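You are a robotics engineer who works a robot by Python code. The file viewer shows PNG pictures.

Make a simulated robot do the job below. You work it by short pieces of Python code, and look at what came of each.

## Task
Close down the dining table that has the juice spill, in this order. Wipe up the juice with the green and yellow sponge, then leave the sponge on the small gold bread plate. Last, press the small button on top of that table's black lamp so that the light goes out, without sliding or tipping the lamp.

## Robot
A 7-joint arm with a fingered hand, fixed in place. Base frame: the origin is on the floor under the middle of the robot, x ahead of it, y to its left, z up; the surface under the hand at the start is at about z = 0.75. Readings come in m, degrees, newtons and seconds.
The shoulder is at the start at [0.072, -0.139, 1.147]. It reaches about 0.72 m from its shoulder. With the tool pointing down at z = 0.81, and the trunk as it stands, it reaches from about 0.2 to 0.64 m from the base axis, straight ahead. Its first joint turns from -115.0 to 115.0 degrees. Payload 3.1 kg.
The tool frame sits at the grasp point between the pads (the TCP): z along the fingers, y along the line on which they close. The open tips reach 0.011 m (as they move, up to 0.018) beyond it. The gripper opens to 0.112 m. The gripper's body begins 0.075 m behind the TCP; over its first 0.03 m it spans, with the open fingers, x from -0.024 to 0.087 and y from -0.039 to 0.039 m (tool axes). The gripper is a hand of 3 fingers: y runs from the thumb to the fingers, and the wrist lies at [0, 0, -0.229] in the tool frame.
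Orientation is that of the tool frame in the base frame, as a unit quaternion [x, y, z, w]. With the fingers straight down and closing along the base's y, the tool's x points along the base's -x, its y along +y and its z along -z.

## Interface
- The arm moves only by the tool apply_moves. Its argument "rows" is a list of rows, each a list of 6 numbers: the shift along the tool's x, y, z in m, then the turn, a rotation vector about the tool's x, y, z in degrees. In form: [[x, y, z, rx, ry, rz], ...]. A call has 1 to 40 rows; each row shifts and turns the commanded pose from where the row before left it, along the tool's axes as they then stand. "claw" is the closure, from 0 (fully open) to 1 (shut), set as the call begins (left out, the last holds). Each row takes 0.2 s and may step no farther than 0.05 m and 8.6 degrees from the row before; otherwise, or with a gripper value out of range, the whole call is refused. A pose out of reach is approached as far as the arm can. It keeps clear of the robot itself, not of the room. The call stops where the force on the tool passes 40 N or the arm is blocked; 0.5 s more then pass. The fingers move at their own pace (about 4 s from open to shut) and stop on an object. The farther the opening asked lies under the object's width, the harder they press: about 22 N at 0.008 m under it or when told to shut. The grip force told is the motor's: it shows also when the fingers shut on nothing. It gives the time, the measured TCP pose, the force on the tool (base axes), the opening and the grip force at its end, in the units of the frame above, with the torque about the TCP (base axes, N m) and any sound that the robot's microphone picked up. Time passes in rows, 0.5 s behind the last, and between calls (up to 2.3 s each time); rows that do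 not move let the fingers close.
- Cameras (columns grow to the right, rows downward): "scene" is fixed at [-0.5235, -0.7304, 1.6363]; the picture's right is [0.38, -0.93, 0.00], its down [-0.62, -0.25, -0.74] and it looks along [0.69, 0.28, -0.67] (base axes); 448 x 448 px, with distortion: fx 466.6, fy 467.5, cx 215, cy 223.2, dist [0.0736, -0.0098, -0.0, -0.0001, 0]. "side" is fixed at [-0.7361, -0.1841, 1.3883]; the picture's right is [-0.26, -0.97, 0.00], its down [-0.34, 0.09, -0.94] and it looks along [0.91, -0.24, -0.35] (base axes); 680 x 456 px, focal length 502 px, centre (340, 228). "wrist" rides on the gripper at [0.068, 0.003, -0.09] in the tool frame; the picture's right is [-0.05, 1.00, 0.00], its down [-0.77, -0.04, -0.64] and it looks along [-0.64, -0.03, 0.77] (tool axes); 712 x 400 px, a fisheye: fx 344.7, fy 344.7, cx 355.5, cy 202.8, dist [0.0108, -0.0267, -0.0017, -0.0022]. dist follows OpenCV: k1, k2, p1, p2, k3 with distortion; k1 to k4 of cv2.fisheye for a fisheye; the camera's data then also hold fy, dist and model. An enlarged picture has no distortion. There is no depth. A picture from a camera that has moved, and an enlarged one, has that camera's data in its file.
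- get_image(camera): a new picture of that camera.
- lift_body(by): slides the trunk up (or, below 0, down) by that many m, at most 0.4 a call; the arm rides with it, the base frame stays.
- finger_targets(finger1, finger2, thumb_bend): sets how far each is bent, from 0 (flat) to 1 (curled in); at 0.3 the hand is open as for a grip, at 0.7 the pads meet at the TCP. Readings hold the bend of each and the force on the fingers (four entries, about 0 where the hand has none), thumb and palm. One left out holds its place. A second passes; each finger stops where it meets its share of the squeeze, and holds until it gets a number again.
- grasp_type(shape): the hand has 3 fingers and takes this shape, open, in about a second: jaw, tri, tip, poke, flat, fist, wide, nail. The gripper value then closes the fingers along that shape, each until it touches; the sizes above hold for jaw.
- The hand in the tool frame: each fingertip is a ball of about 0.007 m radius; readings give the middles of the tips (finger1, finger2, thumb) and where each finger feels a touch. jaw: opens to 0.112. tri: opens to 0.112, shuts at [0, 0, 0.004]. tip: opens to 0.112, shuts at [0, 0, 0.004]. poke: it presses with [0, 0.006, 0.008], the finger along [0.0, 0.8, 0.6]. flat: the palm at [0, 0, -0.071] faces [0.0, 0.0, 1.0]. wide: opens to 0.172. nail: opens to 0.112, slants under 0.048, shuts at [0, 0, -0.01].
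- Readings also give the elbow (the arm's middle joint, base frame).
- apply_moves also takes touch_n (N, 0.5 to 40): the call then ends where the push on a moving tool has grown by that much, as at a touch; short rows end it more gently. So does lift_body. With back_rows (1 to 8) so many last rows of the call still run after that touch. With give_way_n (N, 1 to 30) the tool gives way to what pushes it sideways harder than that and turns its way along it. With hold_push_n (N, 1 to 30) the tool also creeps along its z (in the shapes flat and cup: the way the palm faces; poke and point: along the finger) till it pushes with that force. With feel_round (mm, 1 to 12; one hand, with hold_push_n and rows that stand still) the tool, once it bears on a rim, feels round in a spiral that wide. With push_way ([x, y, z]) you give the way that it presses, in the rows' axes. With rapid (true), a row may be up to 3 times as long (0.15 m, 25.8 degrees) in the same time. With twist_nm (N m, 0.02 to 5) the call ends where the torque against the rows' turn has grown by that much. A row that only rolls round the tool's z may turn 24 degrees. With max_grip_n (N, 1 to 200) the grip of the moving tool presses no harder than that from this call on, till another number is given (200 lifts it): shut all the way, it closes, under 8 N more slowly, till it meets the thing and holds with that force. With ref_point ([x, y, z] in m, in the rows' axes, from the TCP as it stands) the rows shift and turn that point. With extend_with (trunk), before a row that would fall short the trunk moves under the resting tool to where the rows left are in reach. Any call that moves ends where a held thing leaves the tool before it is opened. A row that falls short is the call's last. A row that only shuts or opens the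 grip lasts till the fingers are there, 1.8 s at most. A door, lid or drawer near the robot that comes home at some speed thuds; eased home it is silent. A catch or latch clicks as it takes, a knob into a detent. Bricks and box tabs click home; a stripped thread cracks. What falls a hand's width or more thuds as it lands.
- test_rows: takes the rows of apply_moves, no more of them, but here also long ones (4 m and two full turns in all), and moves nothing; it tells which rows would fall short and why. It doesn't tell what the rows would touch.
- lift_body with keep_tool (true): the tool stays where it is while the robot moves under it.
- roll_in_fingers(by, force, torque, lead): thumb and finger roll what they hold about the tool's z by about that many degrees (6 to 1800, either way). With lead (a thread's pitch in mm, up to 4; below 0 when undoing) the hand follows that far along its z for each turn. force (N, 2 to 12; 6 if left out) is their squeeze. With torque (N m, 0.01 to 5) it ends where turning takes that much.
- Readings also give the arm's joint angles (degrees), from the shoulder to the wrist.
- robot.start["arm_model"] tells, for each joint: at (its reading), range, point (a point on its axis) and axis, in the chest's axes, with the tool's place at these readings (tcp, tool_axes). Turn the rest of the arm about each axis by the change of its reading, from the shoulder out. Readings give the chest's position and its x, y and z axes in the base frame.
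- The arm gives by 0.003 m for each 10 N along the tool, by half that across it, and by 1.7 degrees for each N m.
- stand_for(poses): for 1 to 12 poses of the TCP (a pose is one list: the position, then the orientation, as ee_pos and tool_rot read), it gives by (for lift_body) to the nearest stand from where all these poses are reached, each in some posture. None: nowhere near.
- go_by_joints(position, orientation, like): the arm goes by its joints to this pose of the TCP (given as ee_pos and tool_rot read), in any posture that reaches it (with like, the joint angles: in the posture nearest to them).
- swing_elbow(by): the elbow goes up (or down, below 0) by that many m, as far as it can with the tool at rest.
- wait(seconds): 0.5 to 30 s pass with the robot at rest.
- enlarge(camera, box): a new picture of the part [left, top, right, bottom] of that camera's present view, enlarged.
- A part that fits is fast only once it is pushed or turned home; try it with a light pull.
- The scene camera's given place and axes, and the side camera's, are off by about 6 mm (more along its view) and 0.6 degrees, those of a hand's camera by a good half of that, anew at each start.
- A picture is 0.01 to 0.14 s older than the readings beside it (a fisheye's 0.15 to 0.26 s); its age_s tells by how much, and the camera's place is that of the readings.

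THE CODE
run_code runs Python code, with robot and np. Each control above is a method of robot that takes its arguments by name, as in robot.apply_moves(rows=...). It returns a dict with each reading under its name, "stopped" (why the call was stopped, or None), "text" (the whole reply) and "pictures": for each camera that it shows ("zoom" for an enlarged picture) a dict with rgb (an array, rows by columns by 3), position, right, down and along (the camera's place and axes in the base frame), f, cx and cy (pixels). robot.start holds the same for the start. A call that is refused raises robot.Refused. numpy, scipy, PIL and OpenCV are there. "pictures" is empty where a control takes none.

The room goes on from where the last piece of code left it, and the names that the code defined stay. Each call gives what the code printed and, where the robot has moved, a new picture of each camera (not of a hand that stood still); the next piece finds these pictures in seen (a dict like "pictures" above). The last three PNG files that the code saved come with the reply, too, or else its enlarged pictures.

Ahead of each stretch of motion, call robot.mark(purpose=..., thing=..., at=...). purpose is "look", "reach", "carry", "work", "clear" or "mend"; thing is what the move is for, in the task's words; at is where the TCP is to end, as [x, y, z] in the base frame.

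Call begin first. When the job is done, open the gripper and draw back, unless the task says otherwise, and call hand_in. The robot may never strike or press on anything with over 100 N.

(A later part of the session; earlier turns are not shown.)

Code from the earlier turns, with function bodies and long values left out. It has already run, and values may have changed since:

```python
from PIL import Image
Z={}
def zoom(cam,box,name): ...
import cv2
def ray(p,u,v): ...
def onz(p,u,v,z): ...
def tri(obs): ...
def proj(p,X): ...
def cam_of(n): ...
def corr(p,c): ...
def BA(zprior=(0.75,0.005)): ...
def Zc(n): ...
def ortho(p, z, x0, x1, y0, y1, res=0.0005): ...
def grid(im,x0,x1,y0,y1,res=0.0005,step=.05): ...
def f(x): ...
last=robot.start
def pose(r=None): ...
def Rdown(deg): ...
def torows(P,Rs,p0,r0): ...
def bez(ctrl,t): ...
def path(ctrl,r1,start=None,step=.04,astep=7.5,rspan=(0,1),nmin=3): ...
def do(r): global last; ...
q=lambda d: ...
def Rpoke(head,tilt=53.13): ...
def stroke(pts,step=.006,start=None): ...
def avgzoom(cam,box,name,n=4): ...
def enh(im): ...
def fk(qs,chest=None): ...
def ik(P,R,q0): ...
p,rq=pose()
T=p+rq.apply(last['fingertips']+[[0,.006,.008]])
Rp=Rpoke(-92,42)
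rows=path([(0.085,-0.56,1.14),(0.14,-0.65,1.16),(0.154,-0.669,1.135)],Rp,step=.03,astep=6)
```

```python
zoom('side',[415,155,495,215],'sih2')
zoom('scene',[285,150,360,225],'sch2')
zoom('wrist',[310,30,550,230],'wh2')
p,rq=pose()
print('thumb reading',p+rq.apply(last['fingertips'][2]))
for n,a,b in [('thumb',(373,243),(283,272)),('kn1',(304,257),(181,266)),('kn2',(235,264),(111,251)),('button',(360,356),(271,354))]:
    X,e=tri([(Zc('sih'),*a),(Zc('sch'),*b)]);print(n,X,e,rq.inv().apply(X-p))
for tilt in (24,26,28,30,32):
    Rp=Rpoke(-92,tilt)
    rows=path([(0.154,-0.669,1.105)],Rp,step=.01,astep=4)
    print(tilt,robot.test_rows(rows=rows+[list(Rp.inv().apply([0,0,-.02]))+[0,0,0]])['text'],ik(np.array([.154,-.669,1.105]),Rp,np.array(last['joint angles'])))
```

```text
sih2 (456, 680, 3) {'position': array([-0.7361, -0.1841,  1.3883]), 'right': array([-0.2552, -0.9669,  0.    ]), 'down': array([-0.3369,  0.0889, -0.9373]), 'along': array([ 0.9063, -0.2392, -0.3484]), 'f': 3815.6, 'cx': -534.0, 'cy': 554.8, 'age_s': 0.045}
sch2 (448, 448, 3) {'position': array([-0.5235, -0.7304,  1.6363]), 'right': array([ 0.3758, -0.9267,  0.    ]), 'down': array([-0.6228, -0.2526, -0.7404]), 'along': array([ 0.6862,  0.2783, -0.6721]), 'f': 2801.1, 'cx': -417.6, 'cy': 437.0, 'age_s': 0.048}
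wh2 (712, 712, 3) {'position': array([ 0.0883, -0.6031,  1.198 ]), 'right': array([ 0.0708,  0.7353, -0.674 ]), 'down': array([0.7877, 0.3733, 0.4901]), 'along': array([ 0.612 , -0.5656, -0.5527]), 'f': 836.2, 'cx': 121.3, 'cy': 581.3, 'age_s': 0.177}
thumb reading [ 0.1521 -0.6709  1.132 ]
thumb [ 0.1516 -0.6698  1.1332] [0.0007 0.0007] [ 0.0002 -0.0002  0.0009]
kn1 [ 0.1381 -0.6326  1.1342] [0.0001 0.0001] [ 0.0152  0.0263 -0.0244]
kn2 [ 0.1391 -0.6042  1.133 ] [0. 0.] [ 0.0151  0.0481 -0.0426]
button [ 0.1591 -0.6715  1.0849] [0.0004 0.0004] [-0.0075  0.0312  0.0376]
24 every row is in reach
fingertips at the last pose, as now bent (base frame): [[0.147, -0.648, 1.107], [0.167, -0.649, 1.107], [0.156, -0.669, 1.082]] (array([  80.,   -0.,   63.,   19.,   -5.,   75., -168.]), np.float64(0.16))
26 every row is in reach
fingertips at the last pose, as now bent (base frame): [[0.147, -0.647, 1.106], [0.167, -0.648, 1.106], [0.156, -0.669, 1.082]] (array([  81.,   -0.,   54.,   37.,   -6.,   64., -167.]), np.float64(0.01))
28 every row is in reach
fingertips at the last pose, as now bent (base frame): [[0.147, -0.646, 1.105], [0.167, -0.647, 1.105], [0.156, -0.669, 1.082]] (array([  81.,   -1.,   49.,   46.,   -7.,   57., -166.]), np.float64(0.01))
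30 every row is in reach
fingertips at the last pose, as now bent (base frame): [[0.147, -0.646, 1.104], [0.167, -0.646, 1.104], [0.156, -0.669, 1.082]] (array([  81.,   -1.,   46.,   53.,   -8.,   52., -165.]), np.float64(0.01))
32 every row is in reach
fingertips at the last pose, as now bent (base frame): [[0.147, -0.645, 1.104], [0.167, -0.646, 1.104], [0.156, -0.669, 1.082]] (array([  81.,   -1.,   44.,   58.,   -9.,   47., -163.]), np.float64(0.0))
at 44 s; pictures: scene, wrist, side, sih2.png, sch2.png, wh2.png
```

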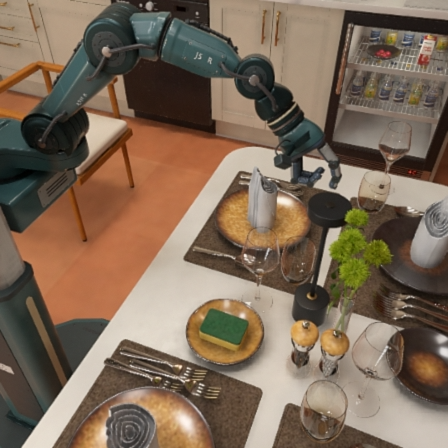

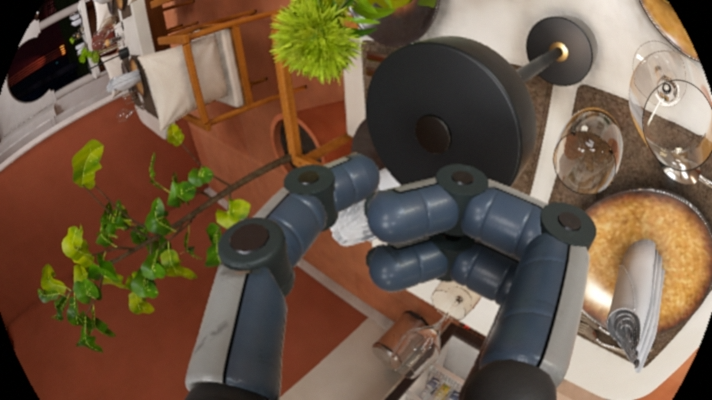

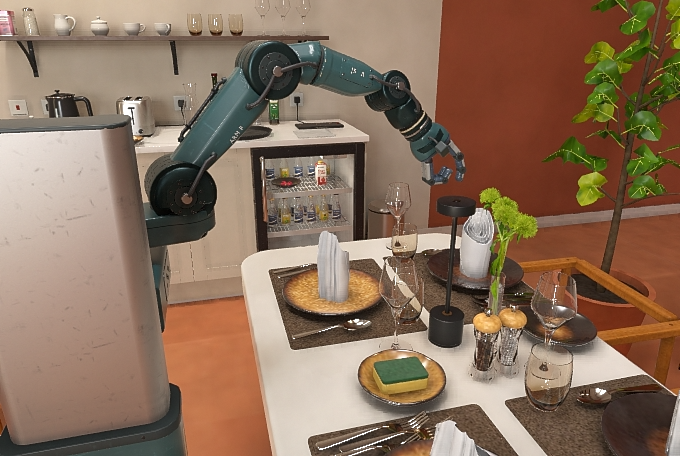

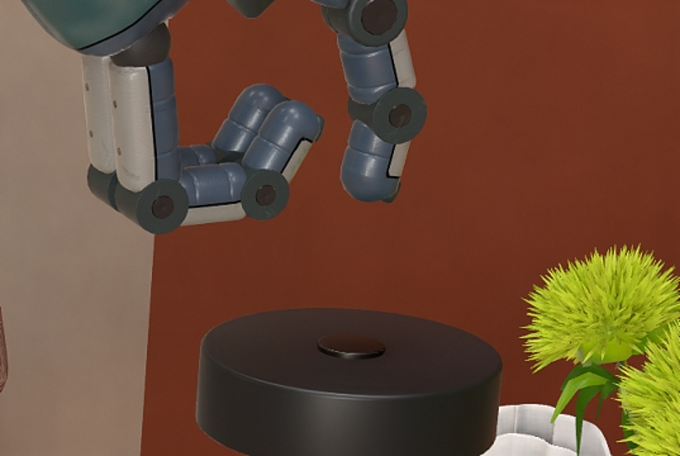

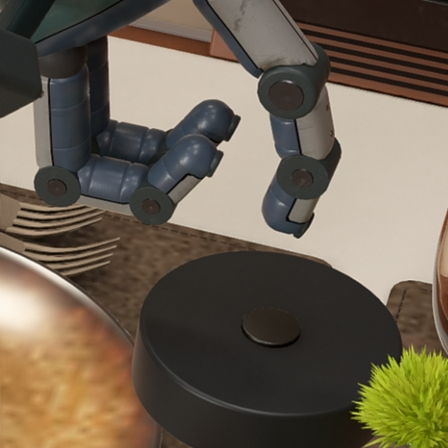

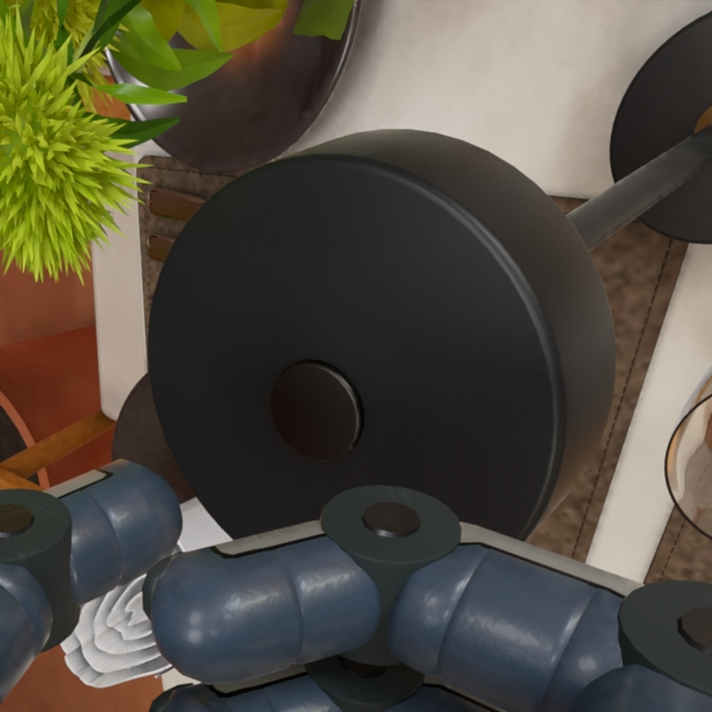

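```python
bt,e=tri([(Zc('sih2'),351,344),(Zc('sch2'),271,324),(Zc('wh2'),316,410)]);print(bt,e,onz(Zc('wh2'),316,410,1.0845))
bt=np.array([*(onz(Zc('wh2'),316,410,1.0845)[:2]+np.array([.159,-.672]))/2,1.0845]);print(bt)
Rp=Rpoke(-95,30)
tgt=bt+[0,0,.007+.009]-Rp.apply(last['fingertips'][2])
rows=path([tgt+[0,0,.012],tgt],Rp,step=.008,astep=3)
assert 'every row' in robot.test_rows(rows=rows)['text']
robot.mark(purpose='reach',thing='button on top of the black lamp',at=[float(v) for v in tgt])
r=do(robot.apply_moves(rows=rows))
p,rq=pose();print('thumb',p+rq.apply(last['fingertips'][2]))
zoom('side',[415,165,495,225],'sih2')
zoom('scene',[285,160,360,235],'sch2')
zoom('wrist',[290,60,490,240],'wh2')
```

```text
[ 0.1556 -0.6709  1.0862] [0.001  0.0014 0.0013] [ 0.1551 -0.6718  1.0845]
[ 0.1571 -0.6719  1.0845]
time_s: 45.9
ee_pos: [0.1579, -0.6701, 1.1029]
tool_rot: [0.04, 0.965, -0.258, -0.012]
ft_force: [0.4, -0.6, 0.3]
wrist_torque: [0.01, 0.02, -0.05]
gripper_width: 0.0
gripper_force: 0.1
shape: poke
bend: [0.81, 0.81, 0.35]
finger forces: [0.0, 0.0, 0.0, 0.0, 0.1, 0.0]
fingertips: [[0.0106, 0.0092, -0.0281], [-0.0105, 0.0088, -0.0284], [-0.0003, -0.0002, 0.0026]]
joint angles: [79.5, -0.9, 46.6, 52.5, -10.2, 52.3, -159.8]
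elbow: [0.1239, -0.3264, 1.3075]
joints allow a turn about the tool's z of: [340.0, -10.0]
trunk travel left (down, up): [-0.744, 0.246]
chest position: [-0.0005, -0.0022, 1.1668]
chest axes: [[1.0, 0.0, 0.0003], [0.0, 1.0, 0.0021], [-0.0003, -0.0021, 1.0]]
thumb [ 0.1581 -0.6716  1.1007]
sih2 (456, 680, 3) {'position': array([-0.7361, -0.1841,  1.3883]), 'right': array([-0.2552, -0.9669,  0.    ]), 'down': array([-0.3369,  0.0889, -0.9373]), 'along': array([ 0.9063, -0.2392, -0.3484]), 'f': 3815.6, 'cx': -534.0, 'cy': 478.8, 'age_s': 0.049}
sch2 (448, 448, 3) {'position': array([-0.5235, -0.7304,  1.6363]), 'right': array([ 0.3758, -0.9267,  0.    ]), 'down': array([-0.6228, -0.2526, -0.7404]), 'along': array([ 0.6862,  0.2783, -0.6721]), 'f': 2801.1, 'cx': -417.6, 'cy': 377.5, 'age_s': 0.019}
wh2 (712, 712, 3) {'position': array([ 0.0944, -0.6155,  1.1782]), 'right': array([ 0.1168,  0.859 , -0.4985]), 'down': array([0.7923, 0.222 , 0.5683]), 'along': array([ 0.5989, -0.4614, -0.6546]), 'f': 1108.3, 'cx': 226.2, 'cy': 550.5, 'age_s': 0.18}
at 46 s; pictures: scene, wrist, side, sih2.png, sch2.png, wh2.png
```

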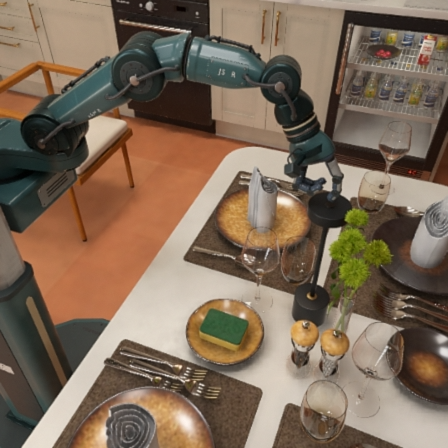

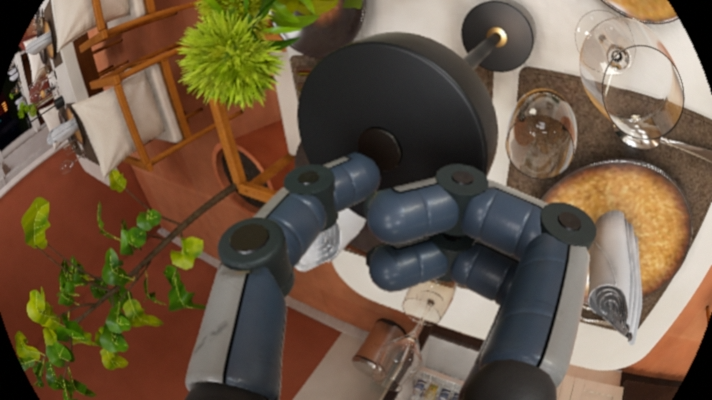

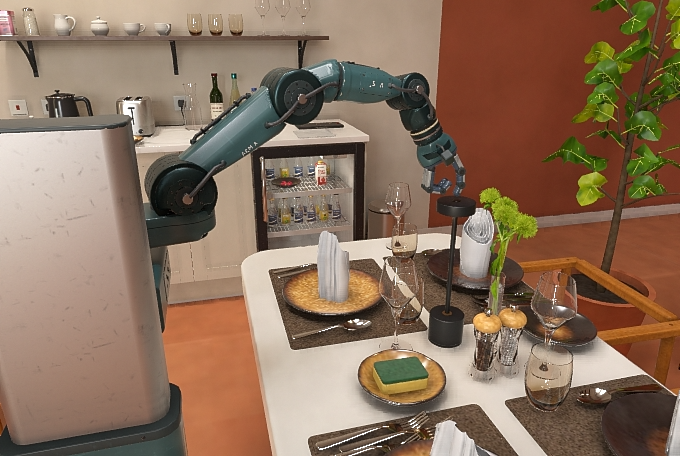

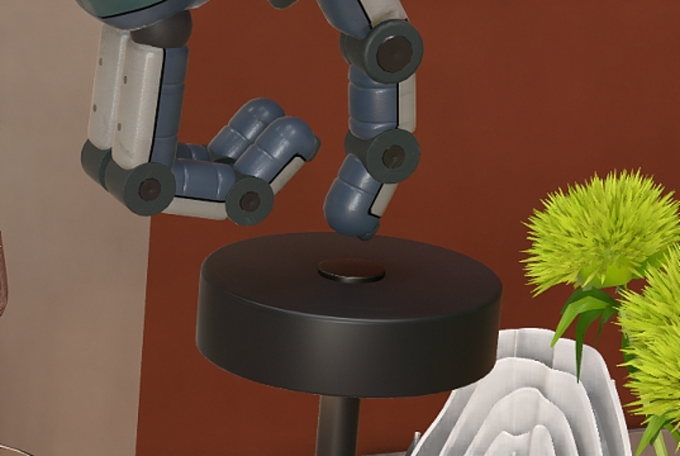

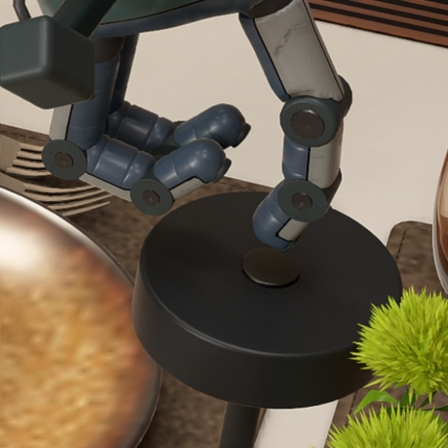

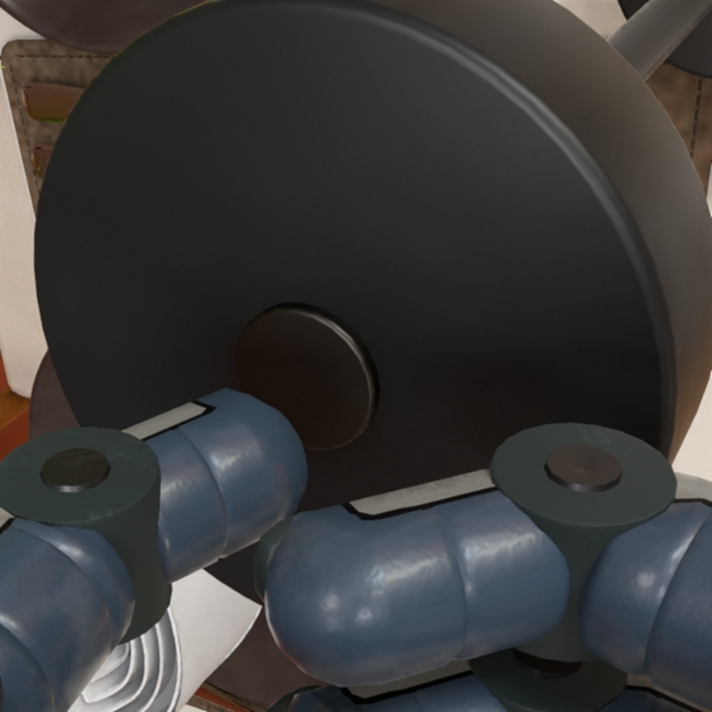

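```python
def avgimg(cam,n=5):
    return np.mean([robot.get_image(camera=cam)['pictures'][cam]['rgb'] for _ in range(n)],0)
before={c:avgimg(c) for c in('scene','side')}
avgzoom('scene',[230,220,390,380],'scL0');avgzoom('side',[350,180,590,400],'siL0')
p,rq=pose()
dn=lambda d:[float(v) for v in rq.inv().apply([0,0,-d])]+[0,0,0]
rows=[dn(.003),dn(.003)]+[dn(.001)]*10+[dn(-.004),dn(-.006),dn(-.006)]
robot.mark(purpose='work',thing='button on top of the black lamp',at=[float(p[0]),float(p[1]),1.091])
r=do(robot.apply_moves(rows=rows,touch_n=4.5,back_rows=3))
after={c:avgimg(c) for c in('scene','side')}
avgzoom('scene',[230,220,390,380],'scL1')
Image.fromarray(np.hstack([Z['scL0']['rgb'],Z['scL1']['rgb'],np.clip((after['scene']-before['scene'])*6+128,0,255).astype(np.uint8)])).save('o1.png')
Image.fromarray(np.clip((after['side']-before['side'])*6+128,0,255).astype(np.uint8)).save('o2.png')
zoom('side',[415,165,495,225],'sih3')
```

```text
time_s: 49.5
ee_pos: [0.1599, -0.67, 1.1081]
tool_rot: [0.04, 0.965, -0.259, -0.012]
ft_force: [-0.9, 0.6, -0.2]
wrist_torque: [0.02, 0.02, 0.02]
gripper_width: 0.0
gripper_force: 0.1
shape: poke
bend: [0.81, 0.81, 0.34]
finger forces: [0.0, 0.0, 0.0, 0.0, 0.1, 0.1]
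fingertips: [[0.0106, 0.0092, -0.0281], [-0.0105, 0.0088, -0.0284], [-0.0003, -0.0002, 0.0026]]
joint angles: [79.4, -0.8, 46.9, 50.4, -10.0, 54.0, -160.2]
elbow: [0.1261, -0.3299, 1.3036]
joints allow a turn about the tool's z of: [340.0, -10.0]
a touch in row 9; it went on from row 13
trunk travel left (down, up): [-0.744, 0.246]
chest position: [-0.0005, -0.0021, 1.1668]
chest axes: [[1.0, 0.0, 0.0003], [0.0, 1.0, 0.0021], [-0.0003, -0.0021, 1.0]]
heard: click
sih3 (456, 680, 3) {'position': array([-0.7361, -0.1841,  1.3883]), 'right': array([-0.2552, -0.9669,  0.    ]), 'down': array([-0.3369,  0.0889, -0.9373]), 'along': array([ 0.9063, -0.2392, -0.3484]), 'f': 3815.6, 'cx': -534.0, 'cy': 478.8, 'age_s': 0.046}
at 50 s; pictures: scene, wrist, side, o1.png, o2.png, sih3.png
```

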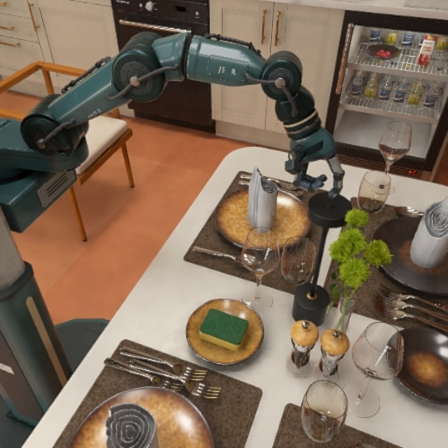

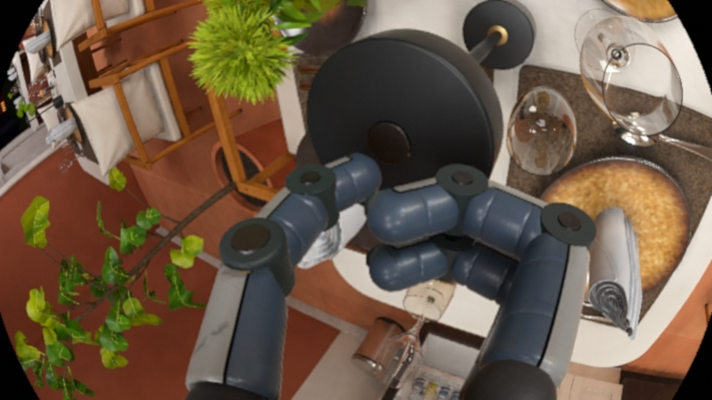

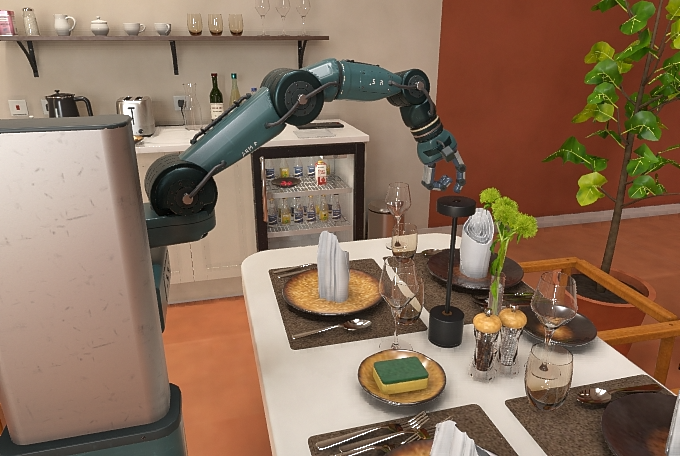

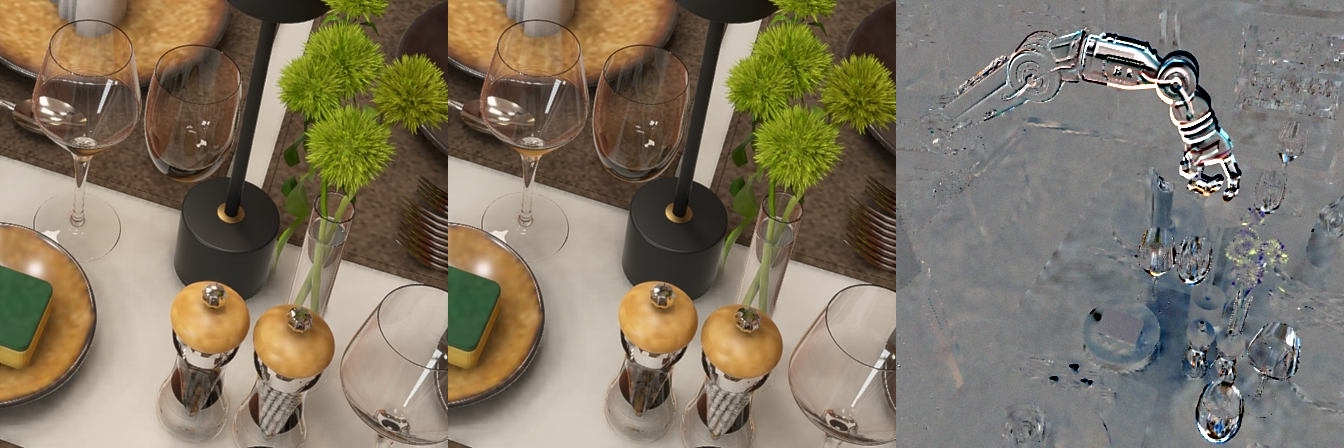

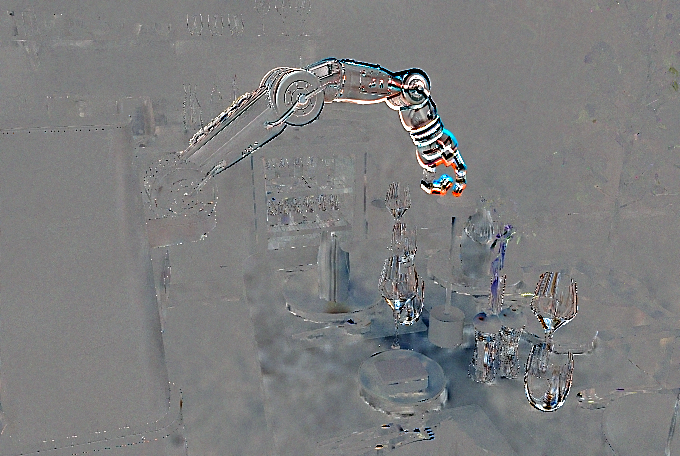

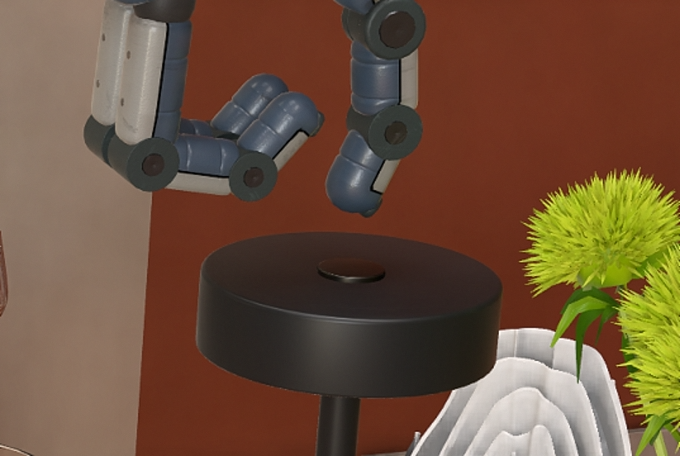

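```python
old=Z['sc7']['rgb']
avgzoom('scene',[150,245,280,375],'scP',2);avgzoom('scene',[100,240,280,400],'scQ',2)
Image.fromarray(np.vstack([np.hstack([old,Z['scP']['rgb']]),np.hstack([Z['sc1']['rgb'],Z['scQ']['rgb']])])).save('o1.png')
avgzoom('side',[350,180,590,400],'siL1',2)
Image.fromarray(np.hstack([Z['siL0']['rgb'],Z['siL1']['rgb']])).save('o2.png')
```

```text
at 50 s; pictures: o1.png, o2.png
```

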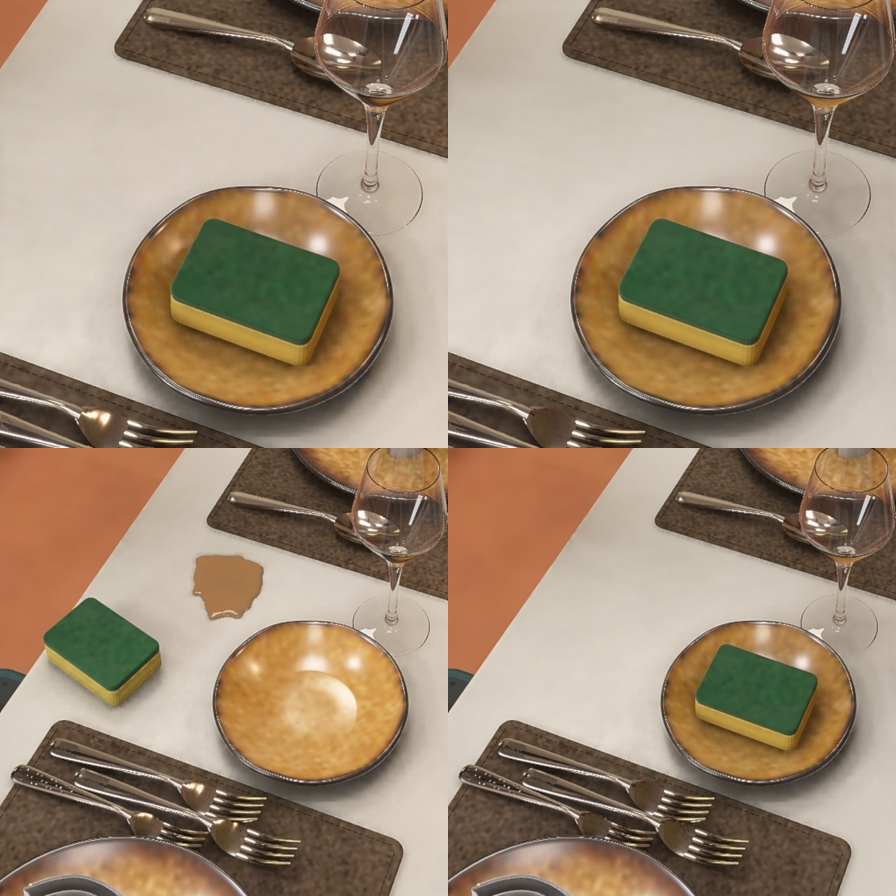

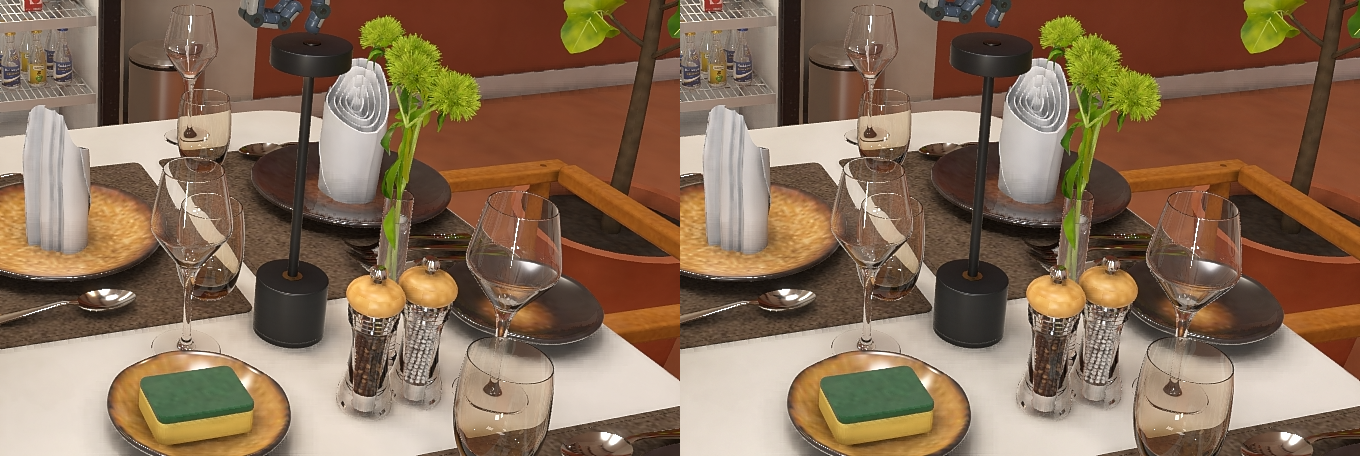

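```python
p,rq=pose()
rows=path([(0.159,-0.66,1.15),(0.15,-0.60,1.18),(0.145,-0.52,1.19)],rq,step=.035)
t=robot.test_rows(rows=rows)['text'];print(t);assert 'every row' in t
robot.mark(purpose='clear',thing='black lamp',at=[0.145,-0.52,1.19])
r=do(robot.apply_moves(rows=rows))
r=do(robot.grasp_type(shape='jaw'))
avgzoom('scene',[270,180,390,330],'scE',2);avgzoom('side',[260,330,460,440],'siE',2)
Image.fromarray(np.hstack([Z['sc2']['rgb'],Z['scE']['rgb']])).save('o1.png')
Image.fromarray(np.hstack([Z['si1']['rgb'],Z['siE']['rgb']])).save('o2.png')
```

```text
every row is in reach
fingertips at the last pose, as now bent (base frame): [[0.136, -0.497, 1.21], [0.156, -0.499, 1.21], [0.144, -0.521, 1.188]]
time_s: 51.5
ee_pos: [0.1435, -0.5185, 1.1922]
tool_rot: [0.039, 0.965, -0.26, -0.01]
ft_force: [0.7, 0.2, 0.9]
wrist_torque: [0.01, -0.01, 0.0]
gripper_width: 0.0
gripper_force: 0.1
shape: poke
bend: [0.81, 0.81, 0.34]
finger forces: [0.0, 0.0, 0.1, 0.1, 0.0, 0.1]
fingertips: [[0.0106, 0.0092, -0.0281], [-0.0105, 0.0088, -0.0284], [-0.0003, -0.0002, 0.0026]]
joint angles: [77.8, -1.3, 2.4, 98.9, -11.9, 50.5, -156.5]
elbow: [0.0989, -0.1762, 1.4013]
joints allow a turn about the tool's z of: [350.0, -20.0]
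trunk travel left (down, up): [-0.744, 0.246]
chest position: [-0.0001, -0.0016, 1.1671]
chest axes: [[1.0, 0.0, 0.0004], [0.0, 1.0, 0.001], [-0.0004, -0.001, 1.0]]
time_s: 52.4
ee_pos: [0.1436, -0.5187, 1.192]
tool_rot: [0.038, 0.965, -0.259, -0.012]
ft_force: [0.3, 0.1, -0.3]
wrist_torque: [0.01, -0.01, 0.02]
gripper_width: 0.1098
gripper_force: 0.1
shape: jaw
bend: [0.32, 0.32, 0.3]
finger forces: [0.1, 0.1, 0.0, 0.0, 0.0, 0.0]
fingertips: [[0.0096, 0.0604, 0.0041], [-0.01, 0.0591, 0.005], [-0.0003, -0.0607, 0.0049]]
joint angles: [77.8, -1.3, 2.5, 98.7, -11.8, 50.6, -156.6]
elbow: [0.0989, -0.1762, 1.4013]
trunk travel left (down, up): [-0.744, 0.246]
chest position: [-0.0, -0.0018, 1.1671]
chest axes: [[1.0, 0.0, 0.0004], [0.0, 1.0, 0.0012], [-0.0004, -0.0012, 1.0]]
at 52 s; pictures: scene, wrist, side, o1.png, o2.png
```

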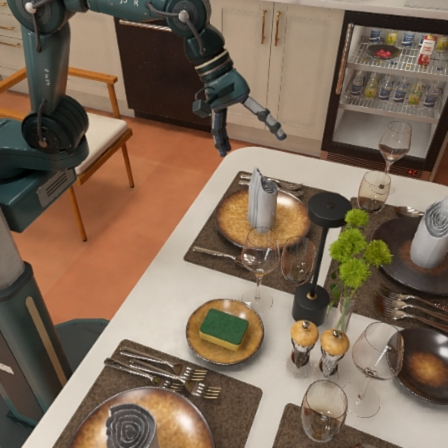

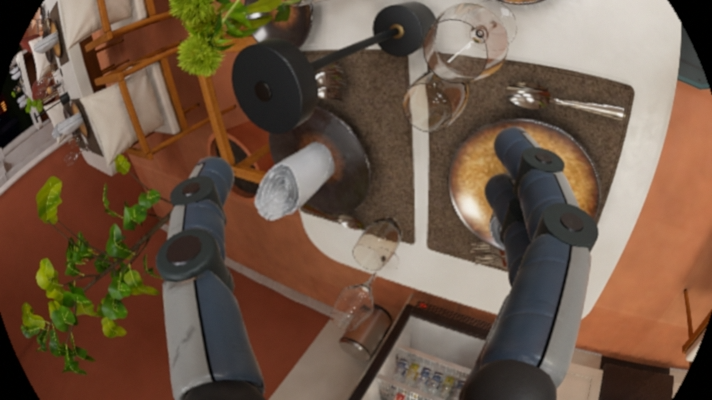

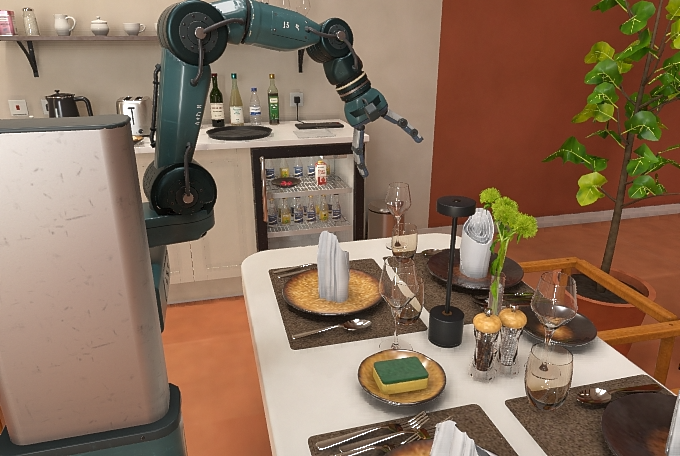

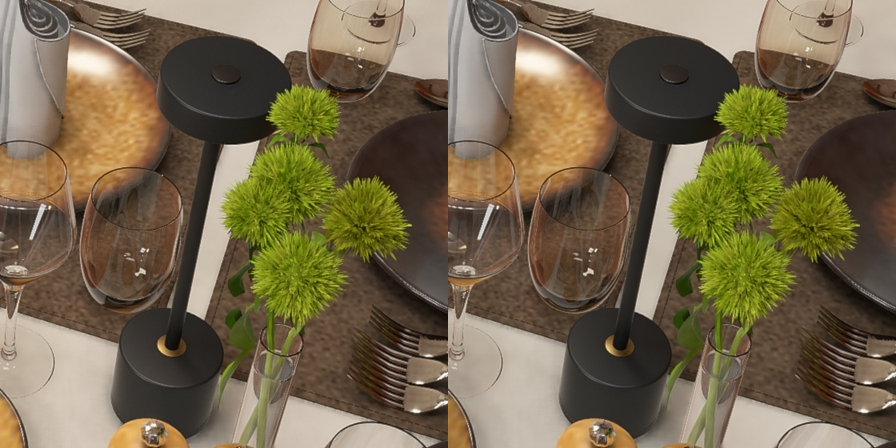

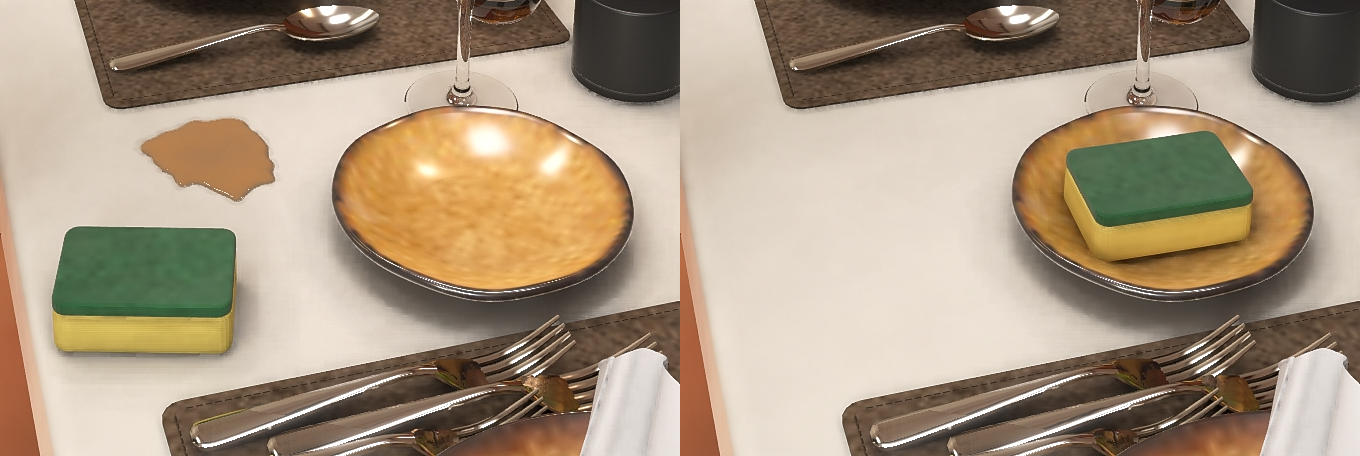

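Request:
hand_in()

```text
Handed in.
```

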